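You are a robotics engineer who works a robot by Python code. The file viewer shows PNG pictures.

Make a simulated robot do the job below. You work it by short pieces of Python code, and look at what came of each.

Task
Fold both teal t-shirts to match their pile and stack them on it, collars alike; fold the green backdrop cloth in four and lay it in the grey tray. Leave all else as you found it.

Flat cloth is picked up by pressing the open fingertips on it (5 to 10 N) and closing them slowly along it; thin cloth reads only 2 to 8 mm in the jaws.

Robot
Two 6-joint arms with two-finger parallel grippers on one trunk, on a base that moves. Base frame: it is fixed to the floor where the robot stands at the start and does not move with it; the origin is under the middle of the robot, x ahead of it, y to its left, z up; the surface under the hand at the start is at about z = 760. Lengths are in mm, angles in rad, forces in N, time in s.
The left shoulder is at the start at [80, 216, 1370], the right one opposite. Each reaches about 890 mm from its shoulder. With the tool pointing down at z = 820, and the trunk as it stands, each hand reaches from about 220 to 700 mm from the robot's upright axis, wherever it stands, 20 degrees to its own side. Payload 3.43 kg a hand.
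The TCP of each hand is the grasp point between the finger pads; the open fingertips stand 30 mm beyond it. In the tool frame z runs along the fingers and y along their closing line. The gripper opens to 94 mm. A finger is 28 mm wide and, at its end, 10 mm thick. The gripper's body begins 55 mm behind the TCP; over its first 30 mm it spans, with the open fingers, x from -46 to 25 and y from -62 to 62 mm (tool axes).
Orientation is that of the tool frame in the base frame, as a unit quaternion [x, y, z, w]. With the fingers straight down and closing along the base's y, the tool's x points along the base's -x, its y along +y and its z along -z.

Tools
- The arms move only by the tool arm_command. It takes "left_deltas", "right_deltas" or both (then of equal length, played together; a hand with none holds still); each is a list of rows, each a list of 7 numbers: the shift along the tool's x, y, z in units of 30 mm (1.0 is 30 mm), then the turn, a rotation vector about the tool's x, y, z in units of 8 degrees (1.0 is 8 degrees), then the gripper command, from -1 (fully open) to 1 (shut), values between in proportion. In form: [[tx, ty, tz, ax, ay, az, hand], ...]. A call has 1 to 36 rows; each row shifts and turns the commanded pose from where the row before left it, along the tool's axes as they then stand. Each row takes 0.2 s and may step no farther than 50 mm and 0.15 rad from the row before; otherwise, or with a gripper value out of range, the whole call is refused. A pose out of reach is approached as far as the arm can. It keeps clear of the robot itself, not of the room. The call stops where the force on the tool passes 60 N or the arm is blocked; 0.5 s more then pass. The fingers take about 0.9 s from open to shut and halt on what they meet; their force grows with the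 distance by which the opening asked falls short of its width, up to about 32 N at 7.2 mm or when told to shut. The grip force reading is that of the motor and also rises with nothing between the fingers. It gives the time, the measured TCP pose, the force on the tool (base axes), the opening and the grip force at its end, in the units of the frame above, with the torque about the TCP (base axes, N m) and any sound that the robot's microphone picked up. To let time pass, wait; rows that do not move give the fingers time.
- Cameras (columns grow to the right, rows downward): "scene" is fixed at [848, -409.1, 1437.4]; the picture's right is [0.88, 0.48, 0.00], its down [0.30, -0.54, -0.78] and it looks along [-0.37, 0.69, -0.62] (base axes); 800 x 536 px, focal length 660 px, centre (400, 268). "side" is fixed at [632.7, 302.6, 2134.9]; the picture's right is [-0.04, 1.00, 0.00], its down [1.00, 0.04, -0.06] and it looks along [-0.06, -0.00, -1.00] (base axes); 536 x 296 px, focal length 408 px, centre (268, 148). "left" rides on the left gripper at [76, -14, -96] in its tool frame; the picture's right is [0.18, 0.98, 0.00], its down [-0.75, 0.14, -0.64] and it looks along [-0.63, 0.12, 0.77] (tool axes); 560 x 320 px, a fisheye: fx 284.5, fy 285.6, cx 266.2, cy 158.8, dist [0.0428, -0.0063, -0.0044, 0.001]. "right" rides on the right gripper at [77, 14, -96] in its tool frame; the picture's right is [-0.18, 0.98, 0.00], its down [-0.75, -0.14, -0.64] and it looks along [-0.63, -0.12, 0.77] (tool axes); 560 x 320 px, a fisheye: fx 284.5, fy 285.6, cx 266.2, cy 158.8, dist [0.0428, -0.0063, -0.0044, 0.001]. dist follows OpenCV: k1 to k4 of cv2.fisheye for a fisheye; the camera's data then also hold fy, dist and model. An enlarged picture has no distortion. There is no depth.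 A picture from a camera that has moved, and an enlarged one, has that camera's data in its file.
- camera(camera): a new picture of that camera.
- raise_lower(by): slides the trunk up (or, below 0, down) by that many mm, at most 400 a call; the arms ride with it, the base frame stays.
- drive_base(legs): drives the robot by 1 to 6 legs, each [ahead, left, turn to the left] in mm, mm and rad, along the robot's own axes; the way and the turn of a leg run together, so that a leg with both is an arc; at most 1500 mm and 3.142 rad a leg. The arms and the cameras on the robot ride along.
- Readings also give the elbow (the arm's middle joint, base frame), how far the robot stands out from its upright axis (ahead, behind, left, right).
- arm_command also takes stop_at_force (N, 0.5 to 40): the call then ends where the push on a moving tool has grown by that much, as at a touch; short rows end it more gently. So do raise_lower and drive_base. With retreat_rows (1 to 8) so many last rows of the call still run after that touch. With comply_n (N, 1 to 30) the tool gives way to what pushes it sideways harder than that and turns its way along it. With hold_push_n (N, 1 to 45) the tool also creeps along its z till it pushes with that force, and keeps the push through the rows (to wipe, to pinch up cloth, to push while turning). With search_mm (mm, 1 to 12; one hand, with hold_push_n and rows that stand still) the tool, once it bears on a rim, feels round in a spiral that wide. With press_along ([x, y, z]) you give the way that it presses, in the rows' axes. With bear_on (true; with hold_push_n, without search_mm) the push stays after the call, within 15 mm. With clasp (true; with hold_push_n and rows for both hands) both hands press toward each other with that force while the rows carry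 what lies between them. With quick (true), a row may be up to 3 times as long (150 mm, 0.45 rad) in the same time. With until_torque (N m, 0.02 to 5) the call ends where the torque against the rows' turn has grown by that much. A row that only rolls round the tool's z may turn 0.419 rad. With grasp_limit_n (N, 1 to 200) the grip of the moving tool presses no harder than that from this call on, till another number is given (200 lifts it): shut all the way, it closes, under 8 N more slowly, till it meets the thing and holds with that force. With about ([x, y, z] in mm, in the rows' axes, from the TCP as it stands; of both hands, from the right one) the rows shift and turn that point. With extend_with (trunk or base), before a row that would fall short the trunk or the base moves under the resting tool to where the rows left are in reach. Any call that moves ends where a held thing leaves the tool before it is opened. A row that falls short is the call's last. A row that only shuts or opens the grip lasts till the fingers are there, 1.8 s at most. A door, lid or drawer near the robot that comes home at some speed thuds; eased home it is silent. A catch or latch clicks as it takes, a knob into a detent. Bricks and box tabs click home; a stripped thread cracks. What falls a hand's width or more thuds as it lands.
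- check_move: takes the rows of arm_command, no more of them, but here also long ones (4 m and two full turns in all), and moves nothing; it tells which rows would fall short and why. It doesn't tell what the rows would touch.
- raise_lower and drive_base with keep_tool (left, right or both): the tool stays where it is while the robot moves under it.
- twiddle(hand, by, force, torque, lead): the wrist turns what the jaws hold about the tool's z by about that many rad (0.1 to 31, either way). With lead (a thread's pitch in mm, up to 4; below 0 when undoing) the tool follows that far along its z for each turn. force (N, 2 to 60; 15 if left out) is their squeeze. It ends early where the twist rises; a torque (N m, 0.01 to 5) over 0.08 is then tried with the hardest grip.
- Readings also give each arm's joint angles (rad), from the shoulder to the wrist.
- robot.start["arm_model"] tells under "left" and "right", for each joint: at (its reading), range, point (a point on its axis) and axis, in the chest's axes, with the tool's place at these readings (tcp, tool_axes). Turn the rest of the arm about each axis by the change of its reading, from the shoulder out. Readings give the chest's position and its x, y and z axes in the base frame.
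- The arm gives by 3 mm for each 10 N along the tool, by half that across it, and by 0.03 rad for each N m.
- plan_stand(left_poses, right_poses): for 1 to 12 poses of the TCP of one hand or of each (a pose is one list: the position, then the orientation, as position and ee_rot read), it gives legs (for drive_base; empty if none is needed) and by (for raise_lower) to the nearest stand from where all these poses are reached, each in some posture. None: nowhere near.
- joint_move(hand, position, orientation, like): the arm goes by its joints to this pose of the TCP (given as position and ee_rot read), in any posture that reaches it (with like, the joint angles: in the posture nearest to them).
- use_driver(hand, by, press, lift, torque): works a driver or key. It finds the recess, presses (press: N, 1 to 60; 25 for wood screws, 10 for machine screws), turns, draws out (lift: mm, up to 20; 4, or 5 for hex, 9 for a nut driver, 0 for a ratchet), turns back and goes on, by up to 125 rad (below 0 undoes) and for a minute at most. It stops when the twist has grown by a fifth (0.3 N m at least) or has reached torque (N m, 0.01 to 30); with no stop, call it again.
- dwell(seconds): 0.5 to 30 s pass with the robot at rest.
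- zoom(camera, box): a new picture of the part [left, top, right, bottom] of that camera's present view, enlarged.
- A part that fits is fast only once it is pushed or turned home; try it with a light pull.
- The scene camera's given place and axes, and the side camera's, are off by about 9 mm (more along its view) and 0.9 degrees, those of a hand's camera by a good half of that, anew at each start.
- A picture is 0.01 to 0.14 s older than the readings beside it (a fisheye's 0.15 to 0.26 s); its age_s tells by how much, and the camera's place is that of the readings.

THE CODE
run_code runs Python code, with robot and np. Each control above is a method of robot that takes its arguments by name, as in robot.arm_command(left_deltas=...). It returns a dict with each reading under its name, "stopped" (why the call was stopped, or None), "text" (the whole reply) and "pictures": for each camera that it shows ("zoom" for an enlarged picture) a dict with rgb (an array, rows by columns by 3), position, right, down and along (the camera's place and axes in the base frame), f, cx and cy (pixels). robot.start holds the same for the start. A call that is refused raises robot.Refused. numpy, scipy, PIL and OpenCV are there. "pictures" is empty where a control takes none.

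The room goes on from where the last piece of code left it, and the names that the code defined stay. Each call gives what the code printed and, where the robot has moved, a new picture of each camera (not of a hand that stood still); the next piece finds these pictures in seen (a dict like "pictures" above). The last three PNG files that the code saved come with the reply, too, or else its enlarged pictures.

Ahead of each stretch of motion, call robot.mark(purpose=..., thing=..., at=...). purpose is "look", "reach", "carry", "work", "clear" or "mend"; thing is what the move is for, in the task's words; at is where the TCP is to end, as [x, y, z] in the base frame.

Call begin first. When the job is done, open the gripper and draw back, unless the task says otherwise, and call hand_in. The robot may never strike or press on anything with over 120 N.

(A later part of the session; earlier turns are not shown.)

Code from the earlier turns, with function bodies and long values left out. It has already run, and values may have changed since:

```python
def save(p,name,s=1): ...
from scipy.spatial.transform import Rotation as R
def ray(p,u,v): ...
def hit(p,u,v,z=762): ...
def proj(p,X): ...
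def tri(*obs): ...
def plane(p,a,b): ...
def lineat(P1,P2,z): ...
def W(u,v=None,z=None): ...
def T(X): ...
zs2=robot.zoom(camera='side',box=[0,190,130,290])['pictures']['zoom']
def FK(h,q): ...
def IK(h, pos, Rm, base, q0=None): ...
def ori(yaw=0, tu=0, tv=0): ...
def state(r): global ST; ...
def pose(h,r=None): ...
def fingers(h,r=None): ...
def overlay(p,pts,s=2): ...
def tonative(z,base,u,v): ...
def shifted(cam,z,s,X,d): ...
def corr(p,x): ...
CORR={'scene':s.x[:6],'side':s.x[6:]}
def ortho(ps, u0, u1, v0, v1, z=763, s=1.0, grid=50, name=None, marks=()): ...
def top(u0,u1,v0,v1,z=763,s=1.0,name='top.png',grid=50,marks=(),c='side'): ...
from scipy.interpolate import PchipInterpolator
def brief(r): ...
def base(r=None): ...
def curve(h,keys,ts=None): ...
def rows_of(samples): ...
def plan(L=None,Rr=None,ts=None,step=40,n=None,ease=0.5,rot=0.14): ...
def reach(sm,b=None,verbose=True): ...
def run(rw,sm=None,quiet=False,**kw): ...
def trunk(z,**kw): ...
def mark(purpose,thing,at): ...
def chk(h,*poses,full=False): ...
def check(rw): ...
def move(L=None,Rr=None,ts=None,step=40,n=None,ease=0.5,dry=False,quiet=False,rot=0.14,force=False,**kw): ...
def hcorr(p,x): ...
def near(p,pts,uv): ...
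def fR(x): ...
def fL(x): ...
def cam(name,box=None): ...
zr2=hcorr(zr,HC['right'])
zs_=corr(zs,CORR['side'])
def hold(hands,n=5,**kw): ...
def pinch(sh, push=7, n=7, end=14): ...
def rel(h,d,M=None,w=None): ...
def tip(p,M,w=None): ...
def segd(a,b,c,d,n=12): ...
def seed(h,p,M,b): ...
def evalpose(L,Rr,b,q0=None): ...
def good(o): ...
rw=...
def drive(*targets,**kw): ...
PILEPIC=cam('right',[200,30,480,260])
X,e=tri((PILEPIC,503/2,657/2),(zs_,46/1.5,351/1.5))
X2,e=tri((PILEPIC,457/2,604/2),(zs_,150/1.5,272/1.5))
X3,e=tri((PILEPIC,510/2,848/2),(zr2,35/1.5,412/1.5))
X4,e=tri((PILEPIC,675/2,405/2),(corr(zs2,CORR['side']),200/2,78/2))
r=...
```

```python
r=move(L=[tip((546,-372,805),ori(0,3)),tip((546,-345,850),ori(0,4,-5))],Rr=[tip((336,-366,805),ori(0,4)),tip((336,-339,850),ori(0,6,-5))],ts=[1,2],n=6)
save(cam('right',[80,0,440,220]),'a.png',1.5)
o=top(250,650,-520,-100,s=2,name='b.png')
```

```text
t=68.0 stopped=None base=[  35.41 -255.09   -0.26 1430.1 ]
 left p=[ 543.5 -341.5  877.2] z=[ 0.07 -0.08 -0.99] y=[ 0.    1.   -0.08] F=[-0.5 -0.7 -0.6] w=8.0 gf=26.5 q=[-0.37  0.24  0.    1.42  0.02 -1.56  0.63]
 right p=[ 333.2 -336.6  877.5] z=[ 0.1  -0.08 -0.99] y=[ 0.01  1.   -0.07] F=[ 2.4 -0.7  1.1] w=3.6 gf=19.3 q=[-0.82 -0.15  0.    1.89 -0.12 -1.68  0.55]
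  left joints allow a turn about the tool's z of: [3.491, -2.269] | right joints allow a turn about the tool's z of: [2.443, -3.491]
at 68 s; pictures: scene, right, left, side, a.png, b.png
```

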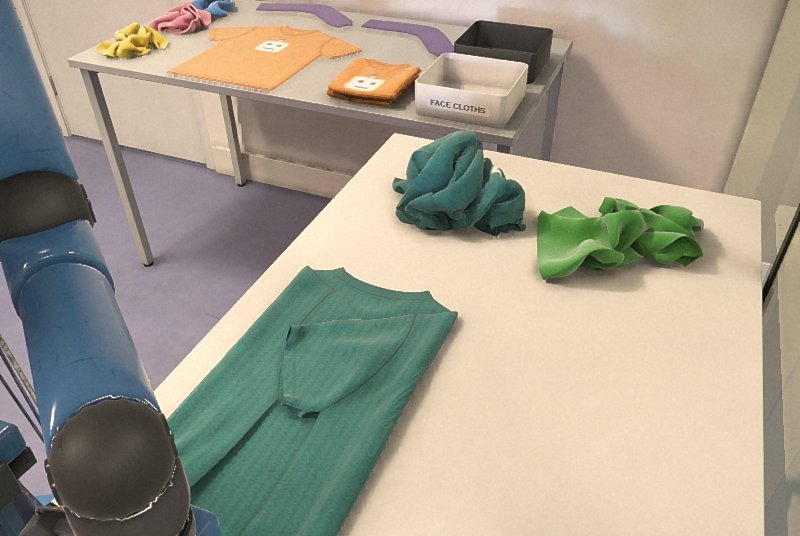

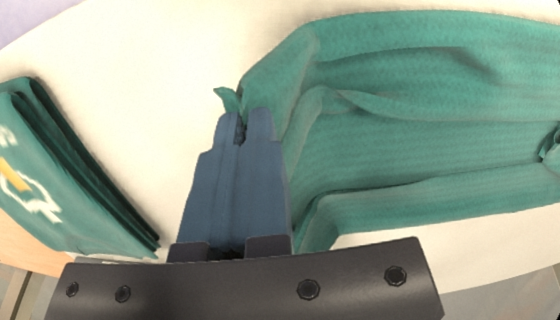

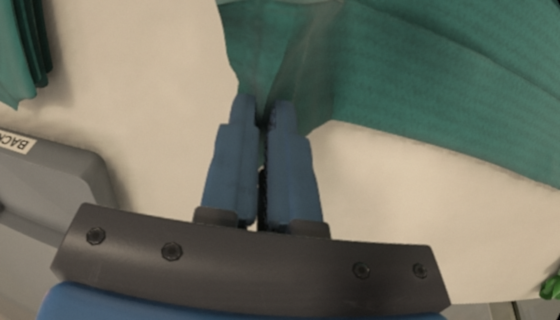

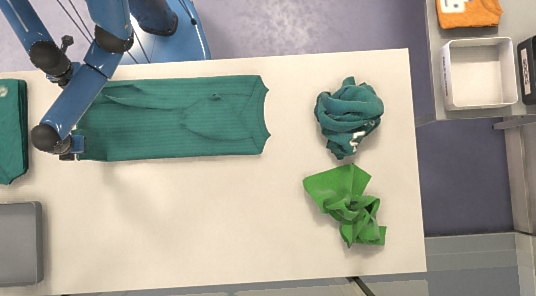

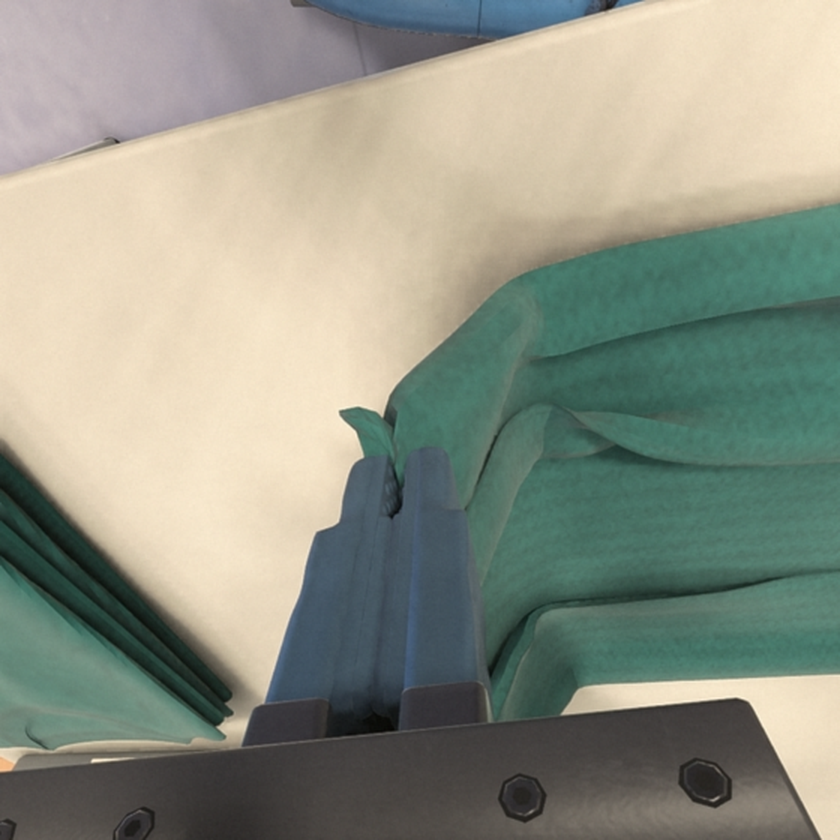

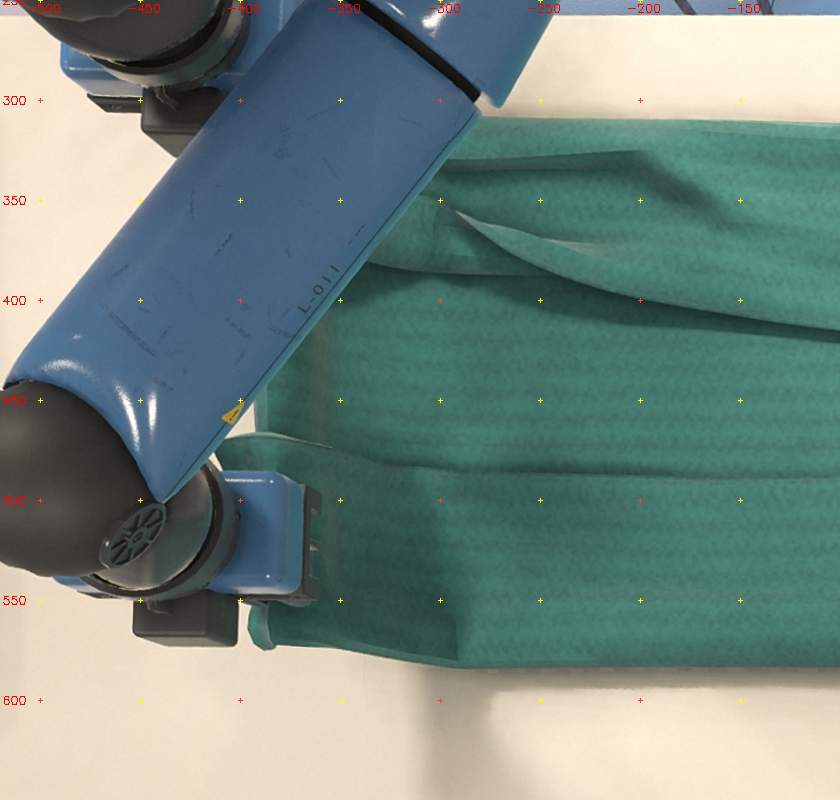

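```python
r=move(L=[tip((546,-308,930),ori(0,8,-8))],Rr=[tip((336,-303,930),ori(0,15,-8))],n=5,quiet=True)
drive((40,145,np.radians(-15)))
o=top(230,700,-500,350,s=1.2)
```

```text
t=73.3 stopped=None base=[  40.99  150.21   -0.26 1430.1 ]
 left p=[548.4  96.8 959.4] z=[ 0.13 -0.14 -0.98] y=[ 0.01  0.99 -0.14] F=[-1.4  0.8 -0.8] w=8.0 gf=27.2 q=[-0.28  0.16  0.    1.78  0.05 -1.76  0.56]
 right p=[334.2 102.4 958.5] z=[ 0.25 -0.15 -0.96] y=[ 0.02  0.99 -0.15] F=[ 0.9 -1.9  1.2] w=3.6 gf=19.5 q=[-1.03 -0.11  0.    2.08 -0.3  -1.87  0.67]
at 74 s; pictures: scene, right, left, side, top.png
```

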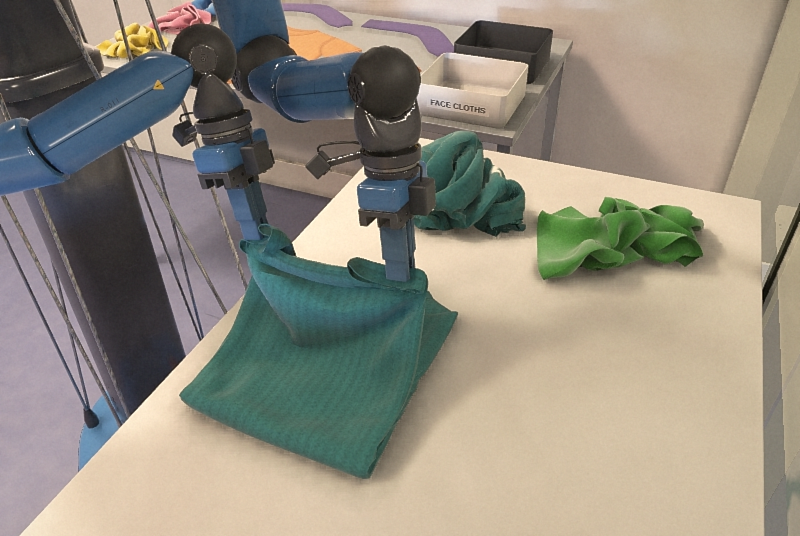

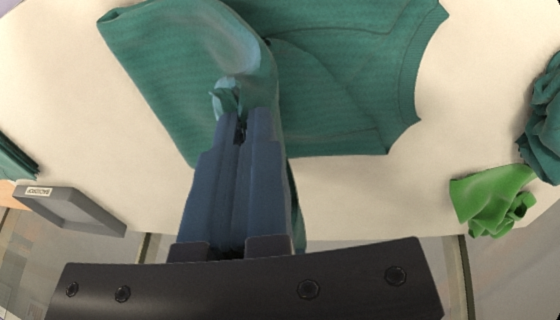

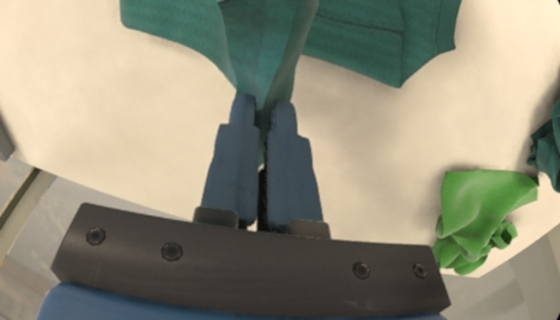

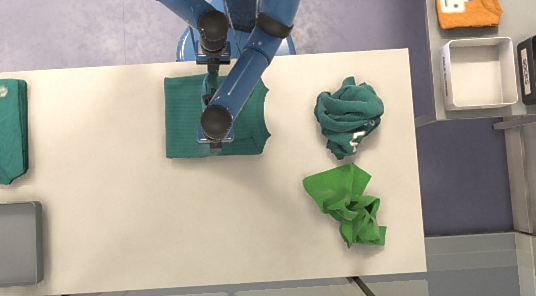

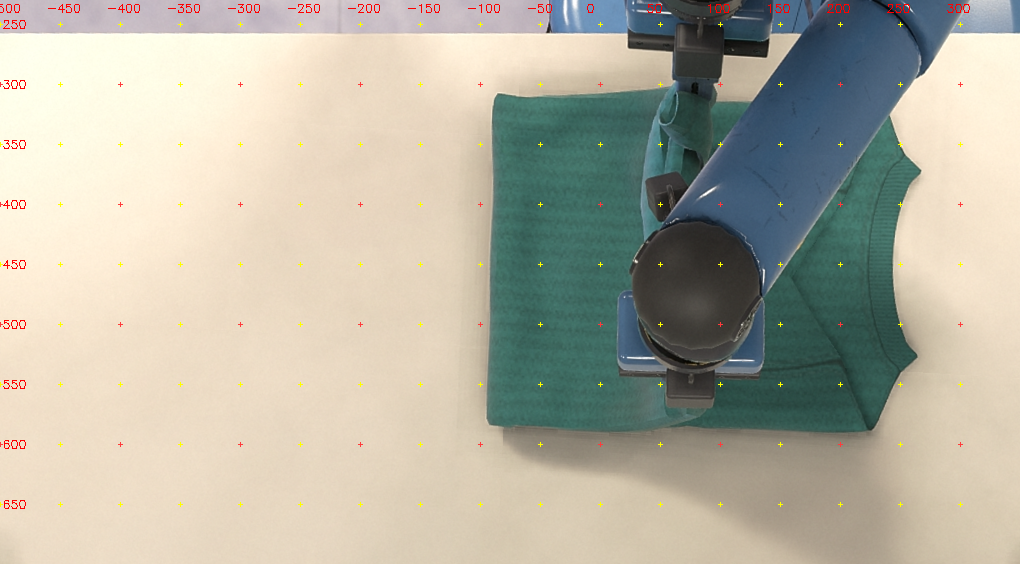

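```python
drive((42,262,np.radians(-15)),keep_tool='both')
r=move(L=[tip((555,150,862),ori(0,5,-22)),tip((557,192,800),ori(0,0,-32))],Rr=[tip((340,155,862),ori(0,14,-22)),tip((341,197,800),ori(0,10,-32))],ts=[1,2],n=10)
o=top(230,700,-200,350,s=1.5)
save(cam('scene',[170,230,500,490]),'a.png')
```

```text
t=76.6 stopped=None base=[  48.18  260.13   -0.26 1430.1 ]
 left p=[548.8  95.9 959.4] z=[ 0.13 -0.14 -0.98] y=[ 0.01  0.99 -0.14] F=[-1.9  0.9 -0.5] w=8.0 gf=27.2 q=[-0.48  0.34  0.    1.53  0.01 -1.68  0.75]
 right p=[334.2 101.4 957.8] z=[ 0.25 -0.15 -0.96] y=[ 0.02  0.99 -0.15] F=[ 1.8 -2.1 -0.1] w=3.6 gf=19.6 q=[-0.7  -0.29  0.    2.24 -0.25 -1.77  0.37]
check: 10 right hand would fall short: row 6, 7, 8, 9, 10 (row 6: the arm would meet the robot's body; short by 12.0 mm and 0.035 rad; no clear posture reaches the last pose from here; it does with the base 0.0 mm ahead and 100.0 to the left; it does with the tool turned by [-0.017, 0.436, -0.279] rad about the base axes; with extend_with the robot looks for a place from which the rows are in reach)
 reach left n 10 err 0 elbow zmin 1076 q [-0.07  0.14  0.    1.3   0.55 -1.28  0.22]
 reach right n 10 err 0 elbow zmin 1066 q [-1.16  0.07  0.    1.38 -0.49 -1.78  0.87]
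Traceback (most recent call last):
  File "code38", line 2, in <module>
    r=move(L=[tip((555,150,862),ori(0,5,-22)),tip((557,192,800),ori(0,0,-32))],Rr=[tip((340,155,862),ori(0,14,-22)),tip((341,197,800),ori(0,10,-32))],ts=[1,2],n=10)
  File "code12", line 17, in move
    if not ok and not force: raise Exception('not in reach')
                             ^^^^^^^^^^^^^^^^^^^^^^^^^^^^^^^
Exception: not in reach
at 77 s; pictures: scene, side
```

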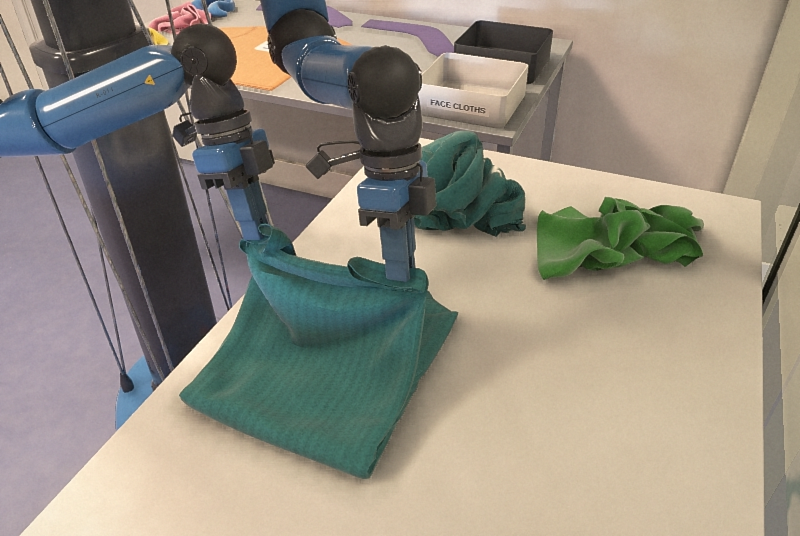

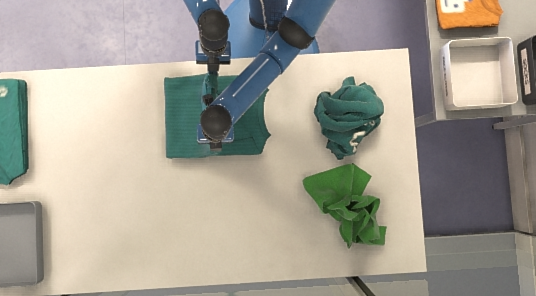

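```python
for tvR in (-5,-12,-20,-28):
  for tuR in (0,12,25):
    res=[]
    for vend in (197,235):
        rw,sm=plan([tip((555,150,862),ori(0,5,-22)),tip((557,192,800),ori(0,0,-30)),tip((557,vend-5,795),ori(0,0,-30))],[tip((340,155,862),ori(0,(tuR+15)/2,tvR*.7)),tip((341,197,800),ori(0,tuR,tvR)),tip((341,vend,795),ori(0,tuR,tvR))],ts=[1,2,3],n=9)
        res.append(check(rw)[:50])
    print(tvR,tuR,res)
```

```text
-5 0 ['every row is in reach', 'every row is in reach']
-5 12 ['every row is in reach', 'every row is in reach']
-5 25 ['every row is in reach', 'right hand would fall short: row 7, 8, 9 (row 7: t']
-12 0 ['every row is in reach', 'right hand would fall short: row 9 (row 9: the arm']
-12 12 ['every row is in reach', 'right hand would fall short: row 7, 8, 9 (row 7: t']
-12 25 ['right hand would fall short: row 5, 6 (row 5: the ', 'right hand would fall short: row 6, 7, 8, 9 (row 6']
-20 0 ['every row is in reach', 'right hand would fall short: row 6, 7, 8, 9 (row 6']
-20 12 ['right hand would fall short: row 5, 6 (row 5: the ', 'right hand would fall short: row 5, 6, 7, 8, 9 (ro']
-20 25 ['right hand would fall short: row 5, 6 (row 5: the ', 'right hand would fall short: row 5, 6, 7, 8, 9 (ro']
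-28 0 ['right hand would fall short: row 5, 6 (row 5: the ', 'right hand would fall short: row 5, 6, 7, 8, 9 (ro']
-28 12 ['right hand would fall short: row 4, 5, 6 (row 4: t', 'right hand would fall short: row 4, 5, 6, 7, 8, 9 ']
-28 25 ['right hand would fall short: row 4, 5, 6 (row 4: t', 'right hand would fall short: row 4, 5, 6, 7, 8, 9 ']
at 78 s; pictures: scene, side
```

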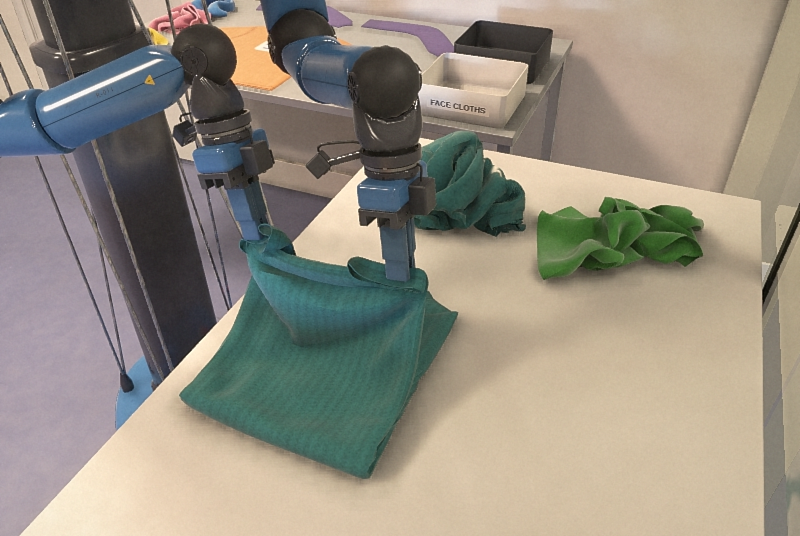

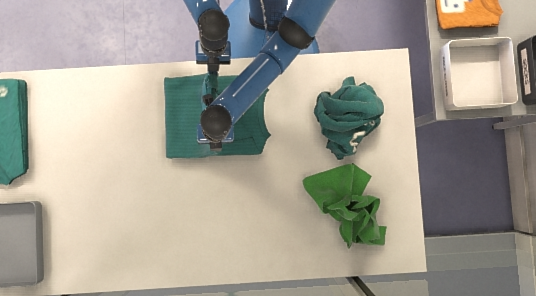

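```python
r=move(L=[tip((555,150,862),ori(0,5,-22)),tip((557,192,802),ori(0,0,-32))],Rr=[tip((340,155,862),ori(0,7,-14)),tip((341,197,802),ori(0,0,-18))],ts=[1,2],n=10)
o=top(230,700,-200,350,s=1.5)
save(cam('scene',[170,230,500,490]),'a.png')
```

```text
t=80.0 stopped=None base=[  48.19  260.23   -0.26 1430.1 ]
 left p=[557.2 208.3 827.8] z=[ 0.   -0.53 -0.85] y=[ 0.    0.85 -0.53] F=[-2.4  0.5 -0.4] w=7.4 gf=25.5 q=[-0.07  0.15  0.    1.3   0.54 -1.29  0.22]
 right p=[340.5 207.3 831.1] z=[ 0.   -0.31 -0.95] y=[ 0.    0.95 -0.31] F=[ 2.4 -1.   0.5] w=3.6 gf=19.5 q=[-0.98  0.03  0.    1.52 -0.24 -1.75  0.7 ]
  left joints allow a turn about the tool's z of: [3.142, -2.793] | right joints allow a turn about the tool's z of: [2.269, -3.665]
at 80 s; pictures: scene, right, left, side, top.png, a.png
```

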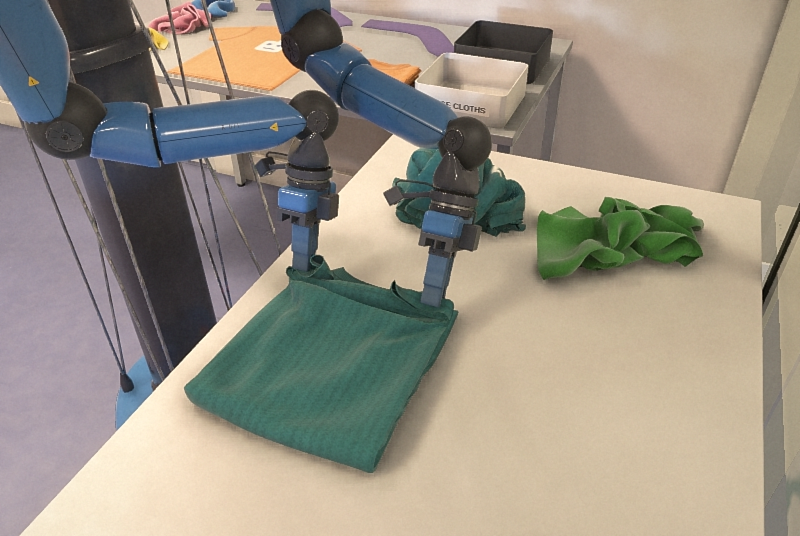

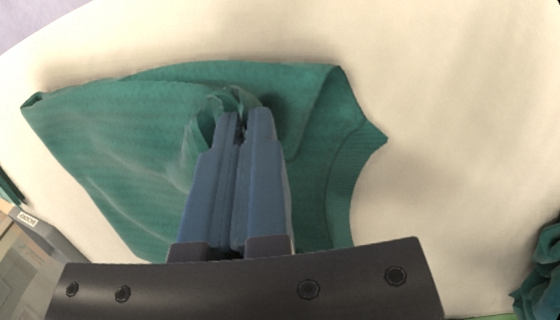

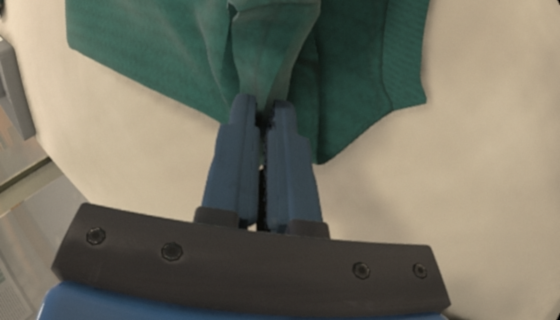

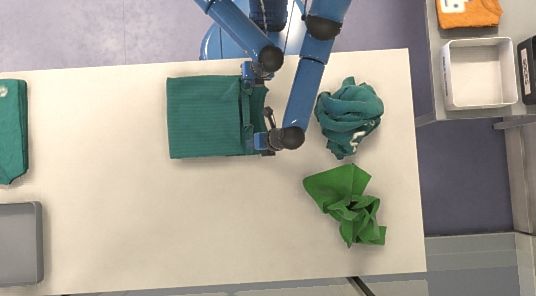

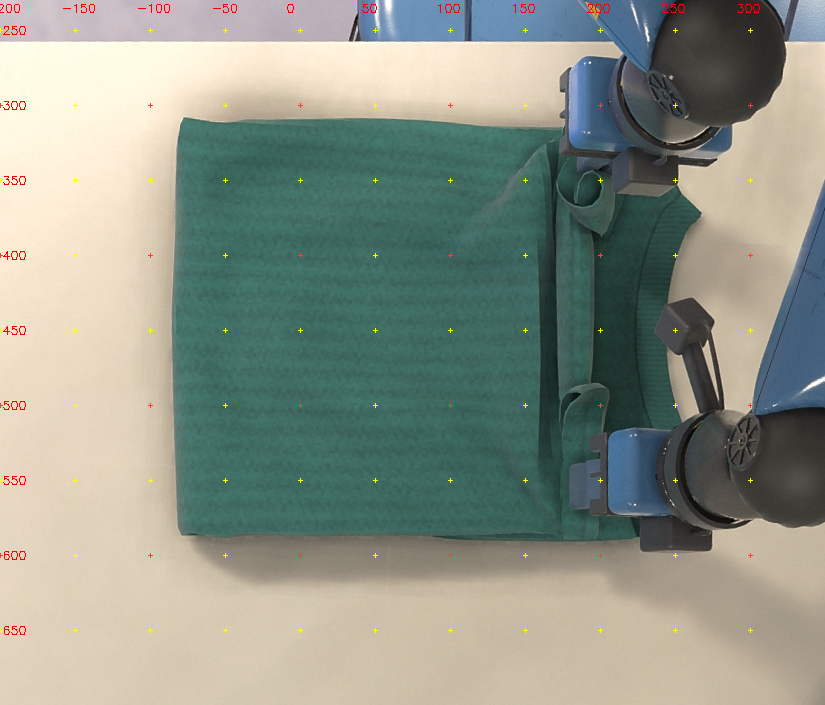

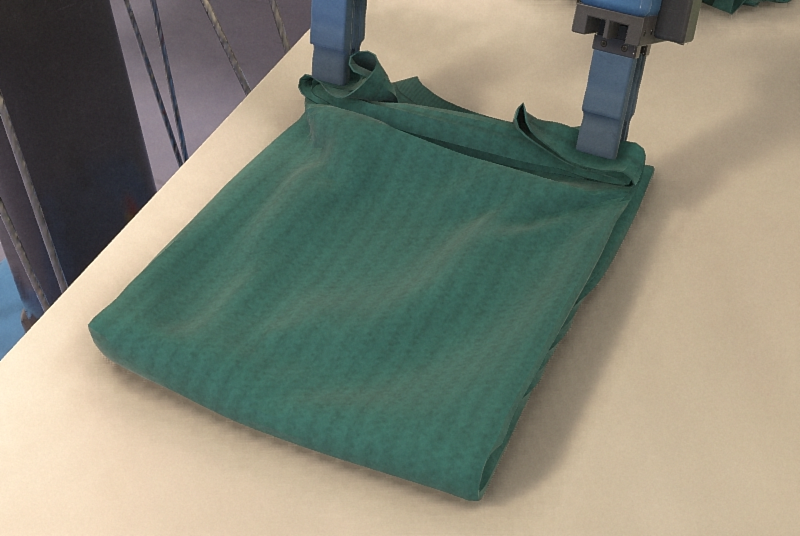

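```python
r=move(L=[tip((557,190,792),ori(0,0,-32),26),tip((557,212,789),ori(0,0,-32),26),tip((557,250,791),ori(0,0,-28),26)],Rr=[tip((341,195,792),ori(0,0,-18),22),tip((341,217,789),ori(0,0,-12),22),tip((345,252,791),ori(0,0,-2),22)],ts=[3,6,10],n=10,ease=0)
o=top(230,700,-200,350,s=1.5)
save(cam('scene',[170,230,500,490]),'a.png')
```

```text
t=82.8 stopped=None base=[  48.19  260.23   -0.26 1430.1 ]
 left p=[557.1 264.3 817. ] z=[-0.   -0.47 -0.88] y=[-0.    0.88 -0.47] F=[-2.6  1.1 -0.6] w=26.4 gf=0.0 q=[ 0.04  0.12  0.    1.32  0.49 -1.36  0.14]
 right p=[345.  252.7 821. ] z=[-0.01 -0.03 -1.  ] y=[-0.    1.   -0.03] F=[ 1.1 -1.9 -0.1] w=22.2 gf=0.2 q=[-0.95  0.03  0.    1.52 -0.02 -1.58  0.68]
  left joints allow a turn about the tool's z of: [3.142, -2.793] | right joints allow a turn about the tool's z of: [2.269, -3.665]
at 87 s; pictures: scene, right, left, side, top.png, a.png
```

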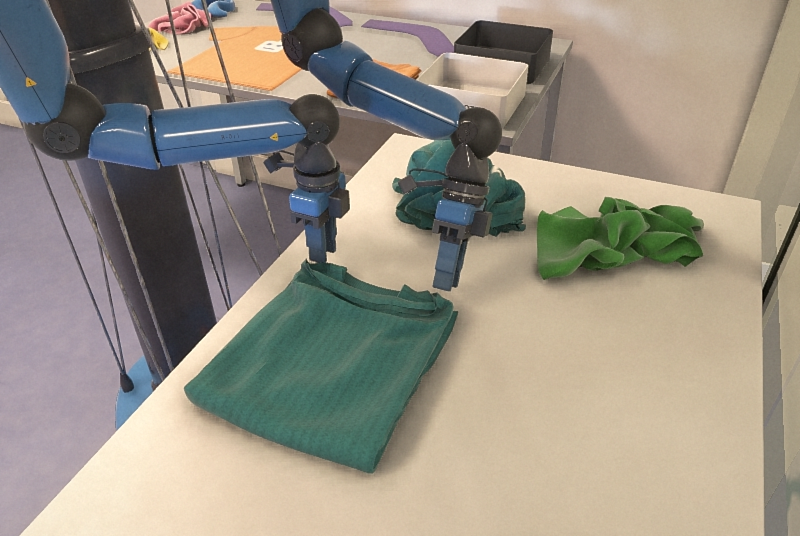

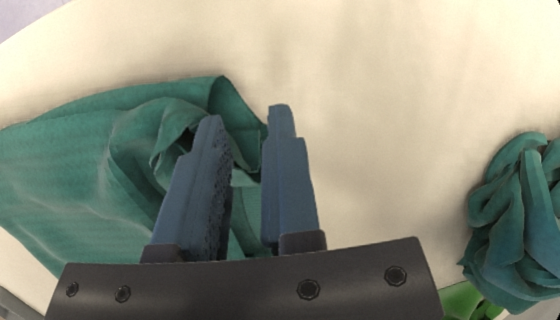

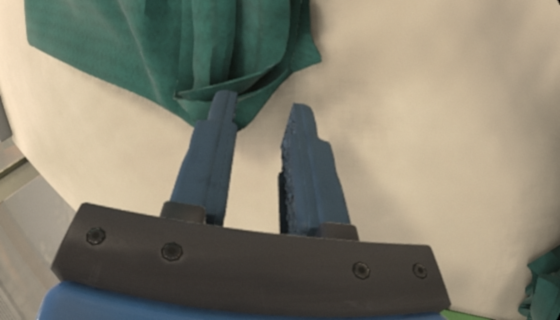

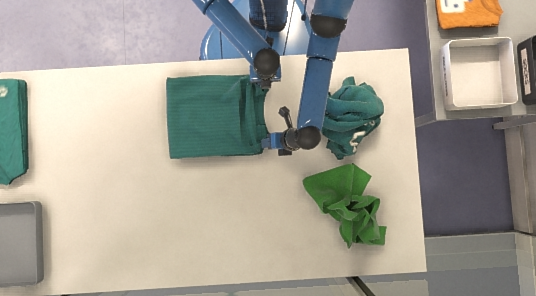

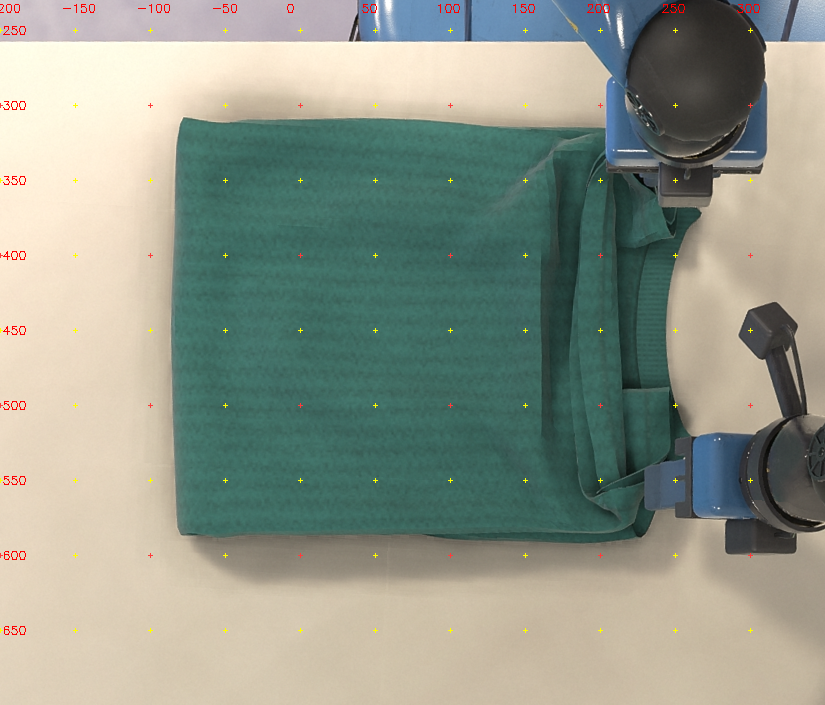

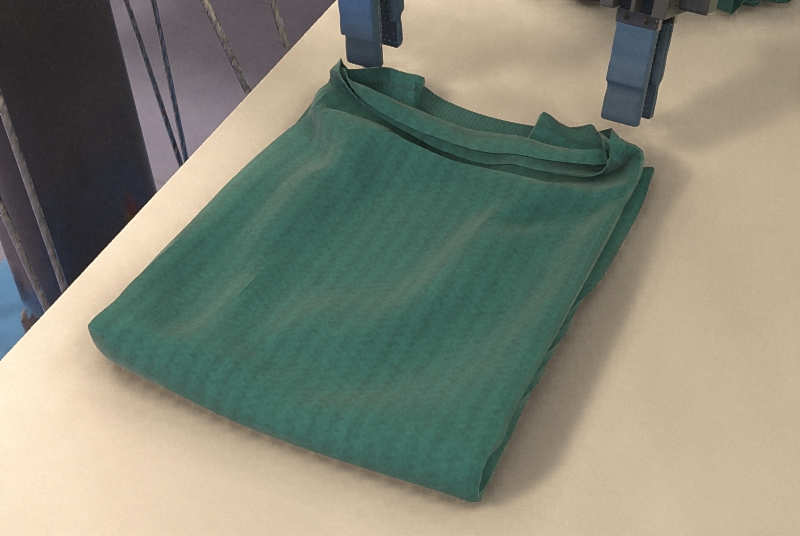

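```python
mark('reach','folded teal t-shirt, its folded end',[548,-70,800])
Mp=ori(0,0,7)
r=move(L=[((552,235,880),ori(0,0,-12),42)],Rr=[((350,225,880),ori(0,0,0),42)],n=5,quiet=True)
drive((46,55,np.radians(-15)))
r=move(L=[tip((548,-68,825),Mp,44),tip((548,-71,803),Mp,44)],Rr=[tip((352,-66,825),Mp,44),tip((352,-69,803),Mp,44)],ts=[2,3],n=8)
```

```text
t=91.6 stopped=None base=[  40.35   58.83   -0.27 1430.1 ]
 left p=[548.9  34.4 880.4] z=[ 0.   -0.22 -0.98] y=[ 0.    0.98 -0.22] F=[-0.8  0.6 -1.1] w=42.4 gf=0.0 q=[-0.16  0.15  0.    1.55  0.19 -1.61  0.44]
 right p=[347.3  24.7 879.7] z=[-0.   -0.01 -1.  ] y=[ 0.01  1.   -0.01] F=[ 1.1 -1.1  1.4] w=42.2 gf=0.1 q=[-0.86 -0.03  0.    1.77 -0.   -1.74  0.6 ]
t=93.6 stopped=None base=[  40.34   58.73   -0.27 1430.1 ]
 left p=[547.5 -77.3 832.2] z=[-0.    0.13 -0.99] y=[0.   0.99 0.13] F=[-1.  -1.3  0.6] w=42.4 gf=0.1 q=[-0.48  0.49  0.    0.9  -0.09 -1.48  0.76]
 right p=[352.  -75.1 832.1] z=[ 0.    0.13 -0.99] y=[0.   0.99 0.13] F=[0.9 0.1 1.6] w=42.2 gf=0.1 q=[-0.51 -0.15  0.    1.74  0.12 -1.56  0.24]
  left joints allow a turn about the tool's z of: [3.665, -2.094] | right joints allow a turn about the tool's z of: [2.618, -3.142]
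at 94 s; pictures: scene, right, left, side
```

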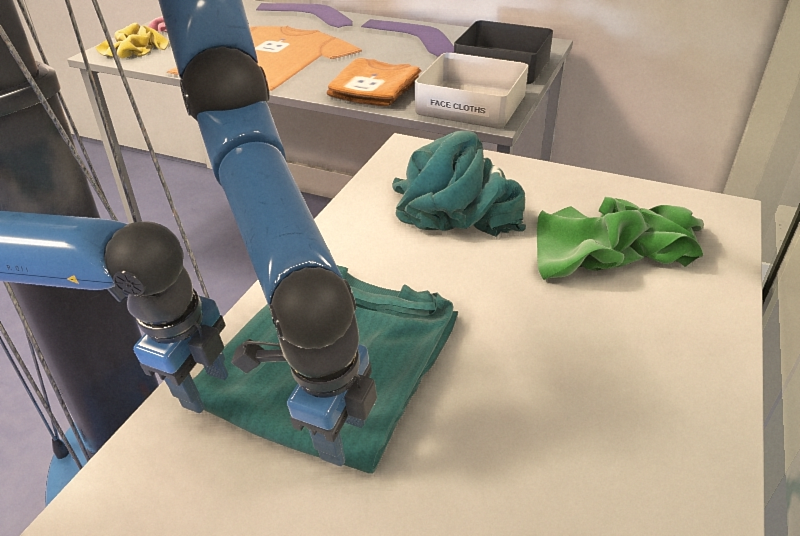

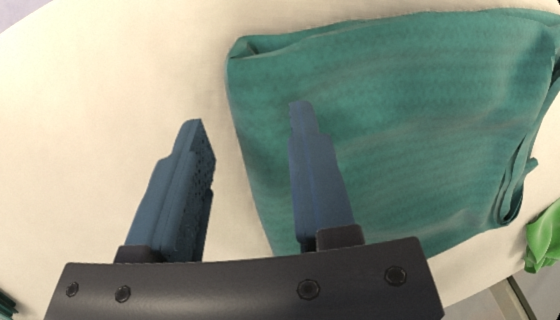

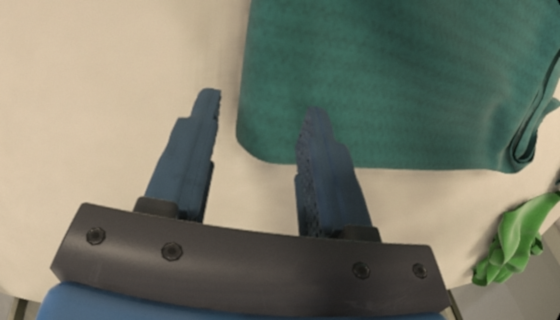

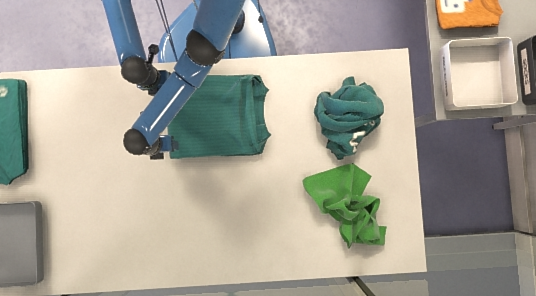

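```python
r=move(L=[tip((548,-72,775),Mp),tip((548,-72,764.8),Mp)],Rr=[tip((352,-70,775),Mp),tip((352,-70,764.8),Mp)],ts=[3,6],n=6,ease=0)
save(cam('right',[80,0,440,220]),'a.png',1.5)
```

```text
t=95.1 stopped=None base=[  40.34   58.73   -0.27 1430.3 ]
 left p=[547.8 -76.2 796.2] z=[ 0.    0.12 -0.99] y=[0.   0.99 0.12] F=[-1.1  0.1  3.8] w=42.4 gf=0.1 q=[-0.48  0.56  0.    0.67 -0.09 -1.31  0.78]
 right p=[351.6 -74.1 796.6] z=[ 0.01  0.12 -0.99] y=[0.   0.99 0.12] F=[ 2.  -0.9  5.7] w=42.2 gf=0.0 q=[-0.51 -0.14  0.    1.61  0.12 -1.44  0.23]
  left joints allow a turn about the tool's z of: [3.665, -2.094] | right joints allow a turn about the tool's z of: [2.793, -3.142]
at 95 s; pictures: scene, right, left, side, a.png
```

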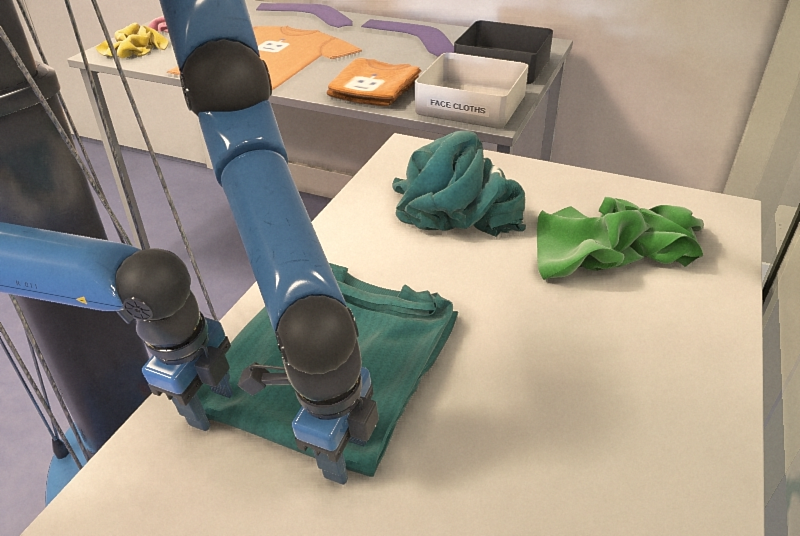

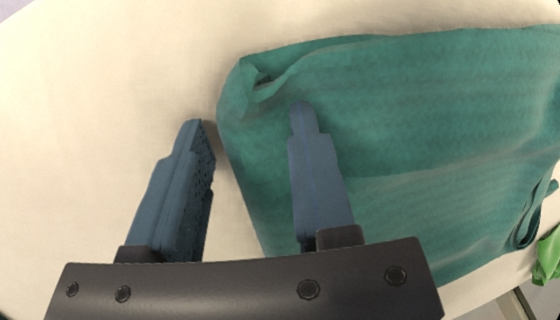

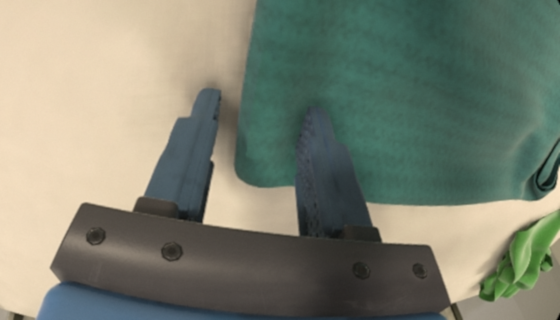

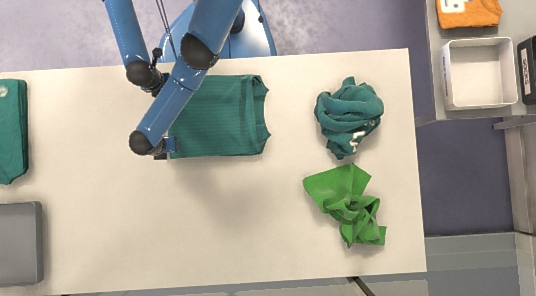

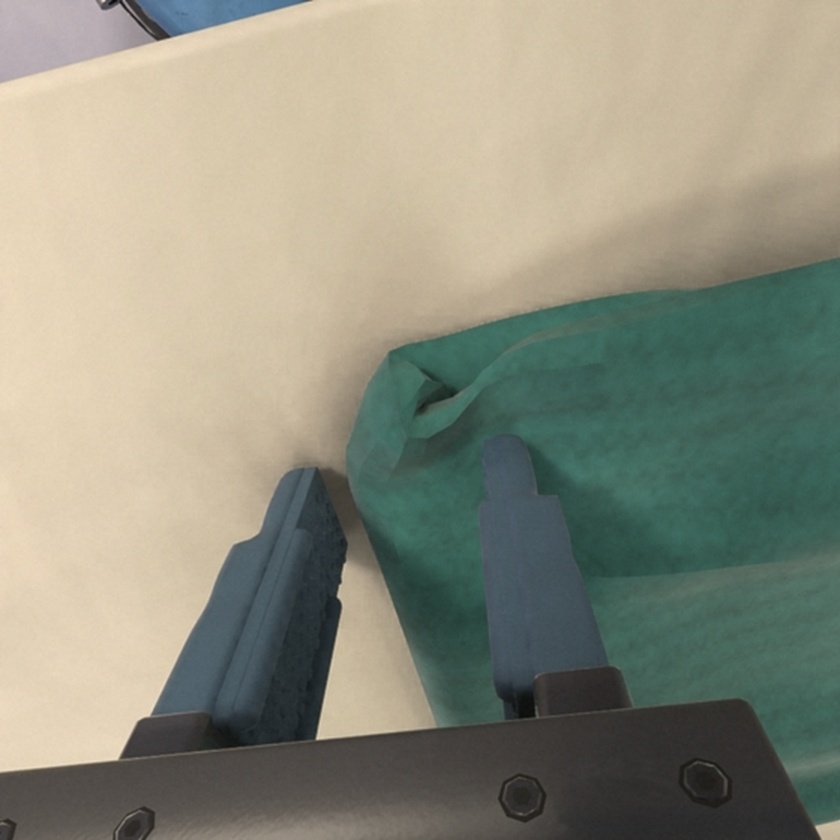

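```python
mark('carry','folded teal t-shirt onto the pile',[330,-690,830])
r=pinch({'left':(0,0.99,0.09),'right':(0,0.99,0.09)},push=None,n=5,end=20)
save(cam('right',[80,0,440,220]),'a.png',1.5)
save(cam('scene',[150,330,420,510]),'b.png')
```

```text
t=97.0 stopped=None base=[  40.34   58.73   -0.27 1430.2 ]
 left p=[548.6 -57.9 798.5] z=[ 0.01  0.12 -0.99] y=[-0.    0.99  0.12] F=[-1.9 -1.3  5.7] w=7.6 gf=23.9 q=[-0.45  0.48  0.    0.8  -0.1  -1.36  0.75]
 right p=[353.2 -54.7 800.7] z=[ 0.01  0.12 -0.99] y=[-0.    0.99  0.12] F=[ 3.5  0.1 11.6] w=7.8 gf=30.5 q=[-0.57 -0.12  0.    1.61  0.12 -1.45  0.29]
  left joints allow a turn about the tool's z of: [3.665, -2.269] | right joints allow a turn about the tool's z of: [2.618, -3.142]
at 99 s; pictures: scene, right, left, side, a.png, b.png
```

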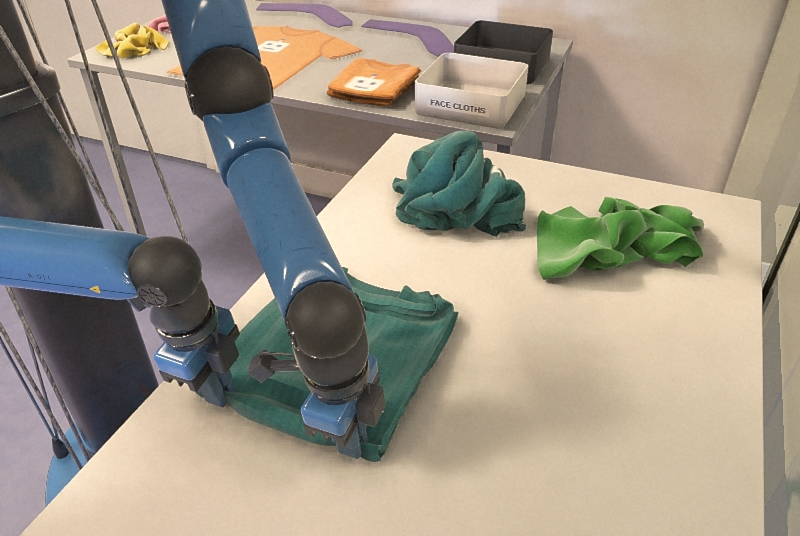

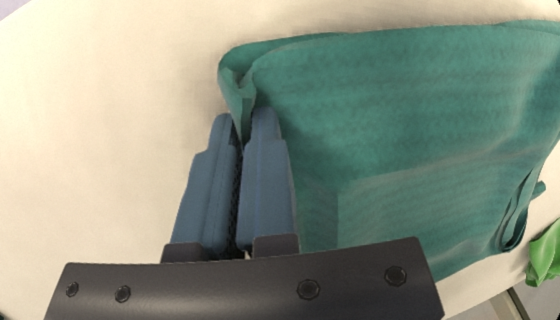

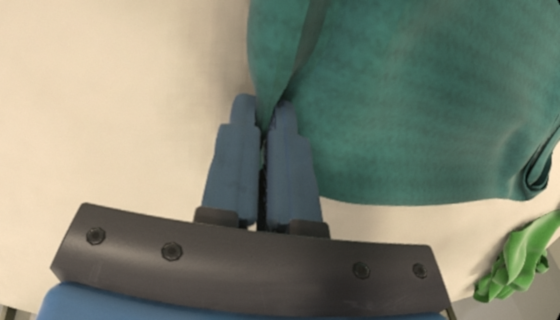

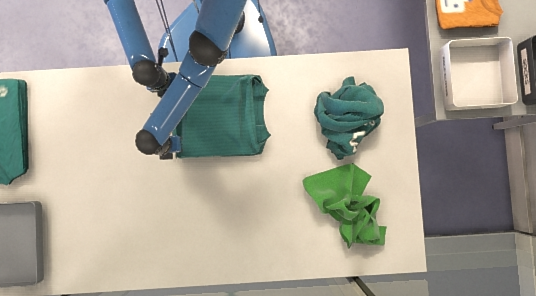

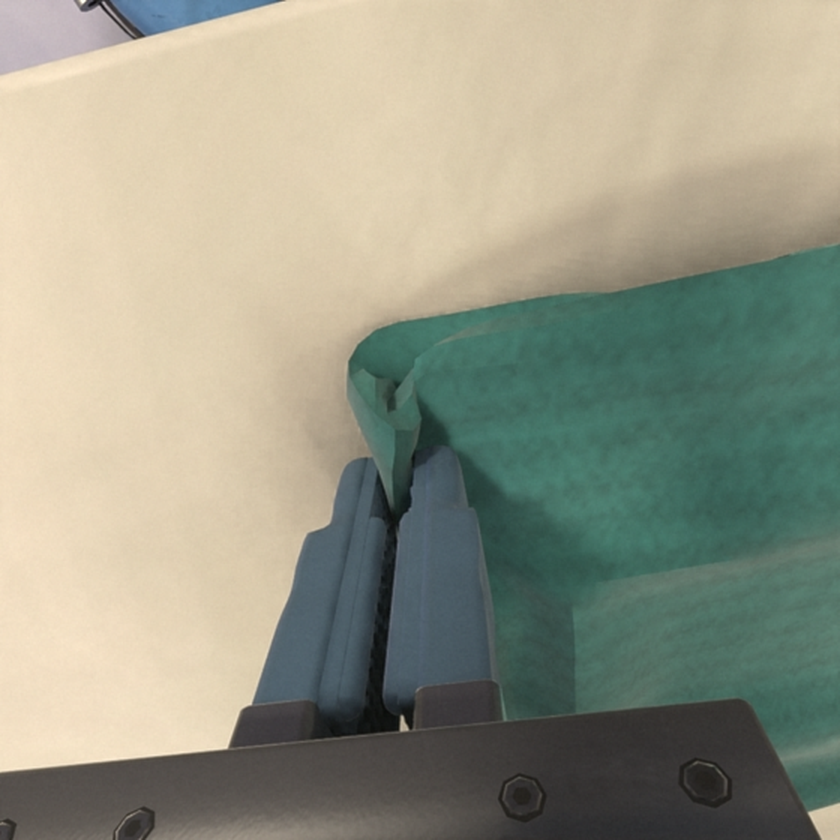

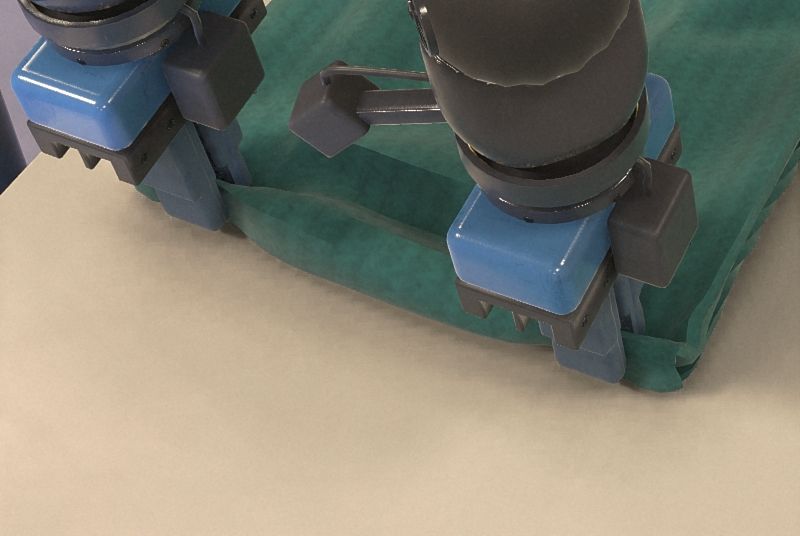

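```python
def pairpose(c,yaw,tilt,half,tu=0):
    Rz=R.from_euler('z',yaw,degrees=True).as_matrix(); M=R.from_rotvec(np.radians([0,-tu,0])).as_matrix()@Rz@ori(0,0,-tilt); a=Rz[:,0]
    return tip(np.array(c)+a*half,M),tip(np.array(c)-a*half,M)
def pairkeys(keys,half,sub=4,ts=None,w=None):
    # keys: (u,v,z,yaw,tilt,tu); first is the present state
    K=np.array(keys,float); t=np.arange(len(K)) if ts is None else np.array(ts,float); f=PchipInterpolator(t,K)
    tt=np.concatenate([np.linspace(t[i],t[i+1],sub+1)[1:] for i in range(len(K)-1)]); L=[];Rr=[]
    for x in tt:
        k=f(x); a,b=pairpose(k[:3],k[3],k[4],half,k[5]); L.append((a[0],a[1],w)); Rr.append((b[0],b[1],w))
    return dict(L=L,Rr=Rr,ts=list(tt))
def tips():
    return [pose(h)[0]+30*pose(h)[1][:,2] for h in('left','right')]
a,b=tips(); c=(a+b)/2; HALF=np.linalg.norm(a-b)/2; print(c,HALF)
K=pairkeys([(*c,0,-7,0),(458,-22,860,3,0,5),(490,10,1000,25,16,13),(510,-15,1120,55,38,8),(505,-65,1150,75,48,0)],HALF,ts=[0,1,2.3,3.6,4.6])
rw,sm=move(**K,dry=True,step=35)
```

```text
[451.14 -52.67 769.82] 97.73967478591337
check: 22 every row is in reach
 reach left n 22 err 0 elbow zmin 1067 q [-0.47  0.01  0.    2.52 -0.35 -1.74  1.84]
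 reach right n 22 err [0 0 0 0 0 0 0 0 0 0 0 0 3 3 0 0 0 0 0 0 0 0 0] elbow zmin 1066 q [-0.49  0.02  0.    2.51 -0.36 -1.74 -1.3 ]
at 99 s; pictures: scene, side
```

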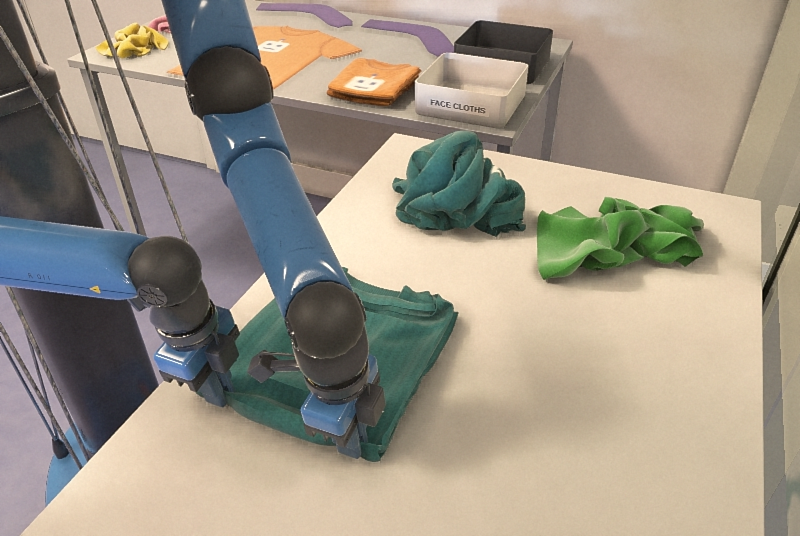

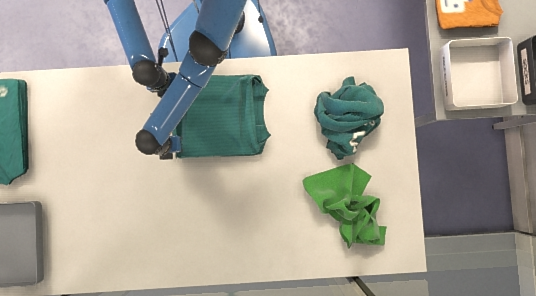

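```python
K=pairkeys([(*c,0,-7,0),(458,-22,860,3,0,5),(498,10,1000,25,17,15),(535,-20,1120,55,38,8),(550,-78,1150,75,46,0)],HALF,ts=[0,1,2.3,3.6,4.6])
r=move(**K,step=32)
save(cam('scene',[100,100,600,536]),'a.png')
```

```text
t=103.9 stopped=None base=[  40.34   58.73   -0.27 1430.1 ]
 left p=[ 556.3   22.4 1169.2] z=[ 0.7  -0.19 -0.69] y=[-0.67  0.18 -0.72] F=[-2.6 -0.3 -0.7] w=6.7 gf=20.8 q=[-0.39  0.13  0.    2.38 -0.29 -1.74  1.8 ]
 right p=[ 504.1 -166.6 1166.1] z=[ 0.69 -0.19 -0.7 ] y=[-0.68  0.17 -0.72] F=[ 2.6 -3.5 -1.1] w=6.3 gf=26.0 q=[-0.41  0.14  0.    2.37 -0.29 -1.74 -1.34]
  left joints allow a turn about the tool's z of: [4.712, -1.047] | right joints allow a turn about the tool's z of: [4.189, -1.571]
at 105 s; pictures: scene, right, left, side, a.png
```

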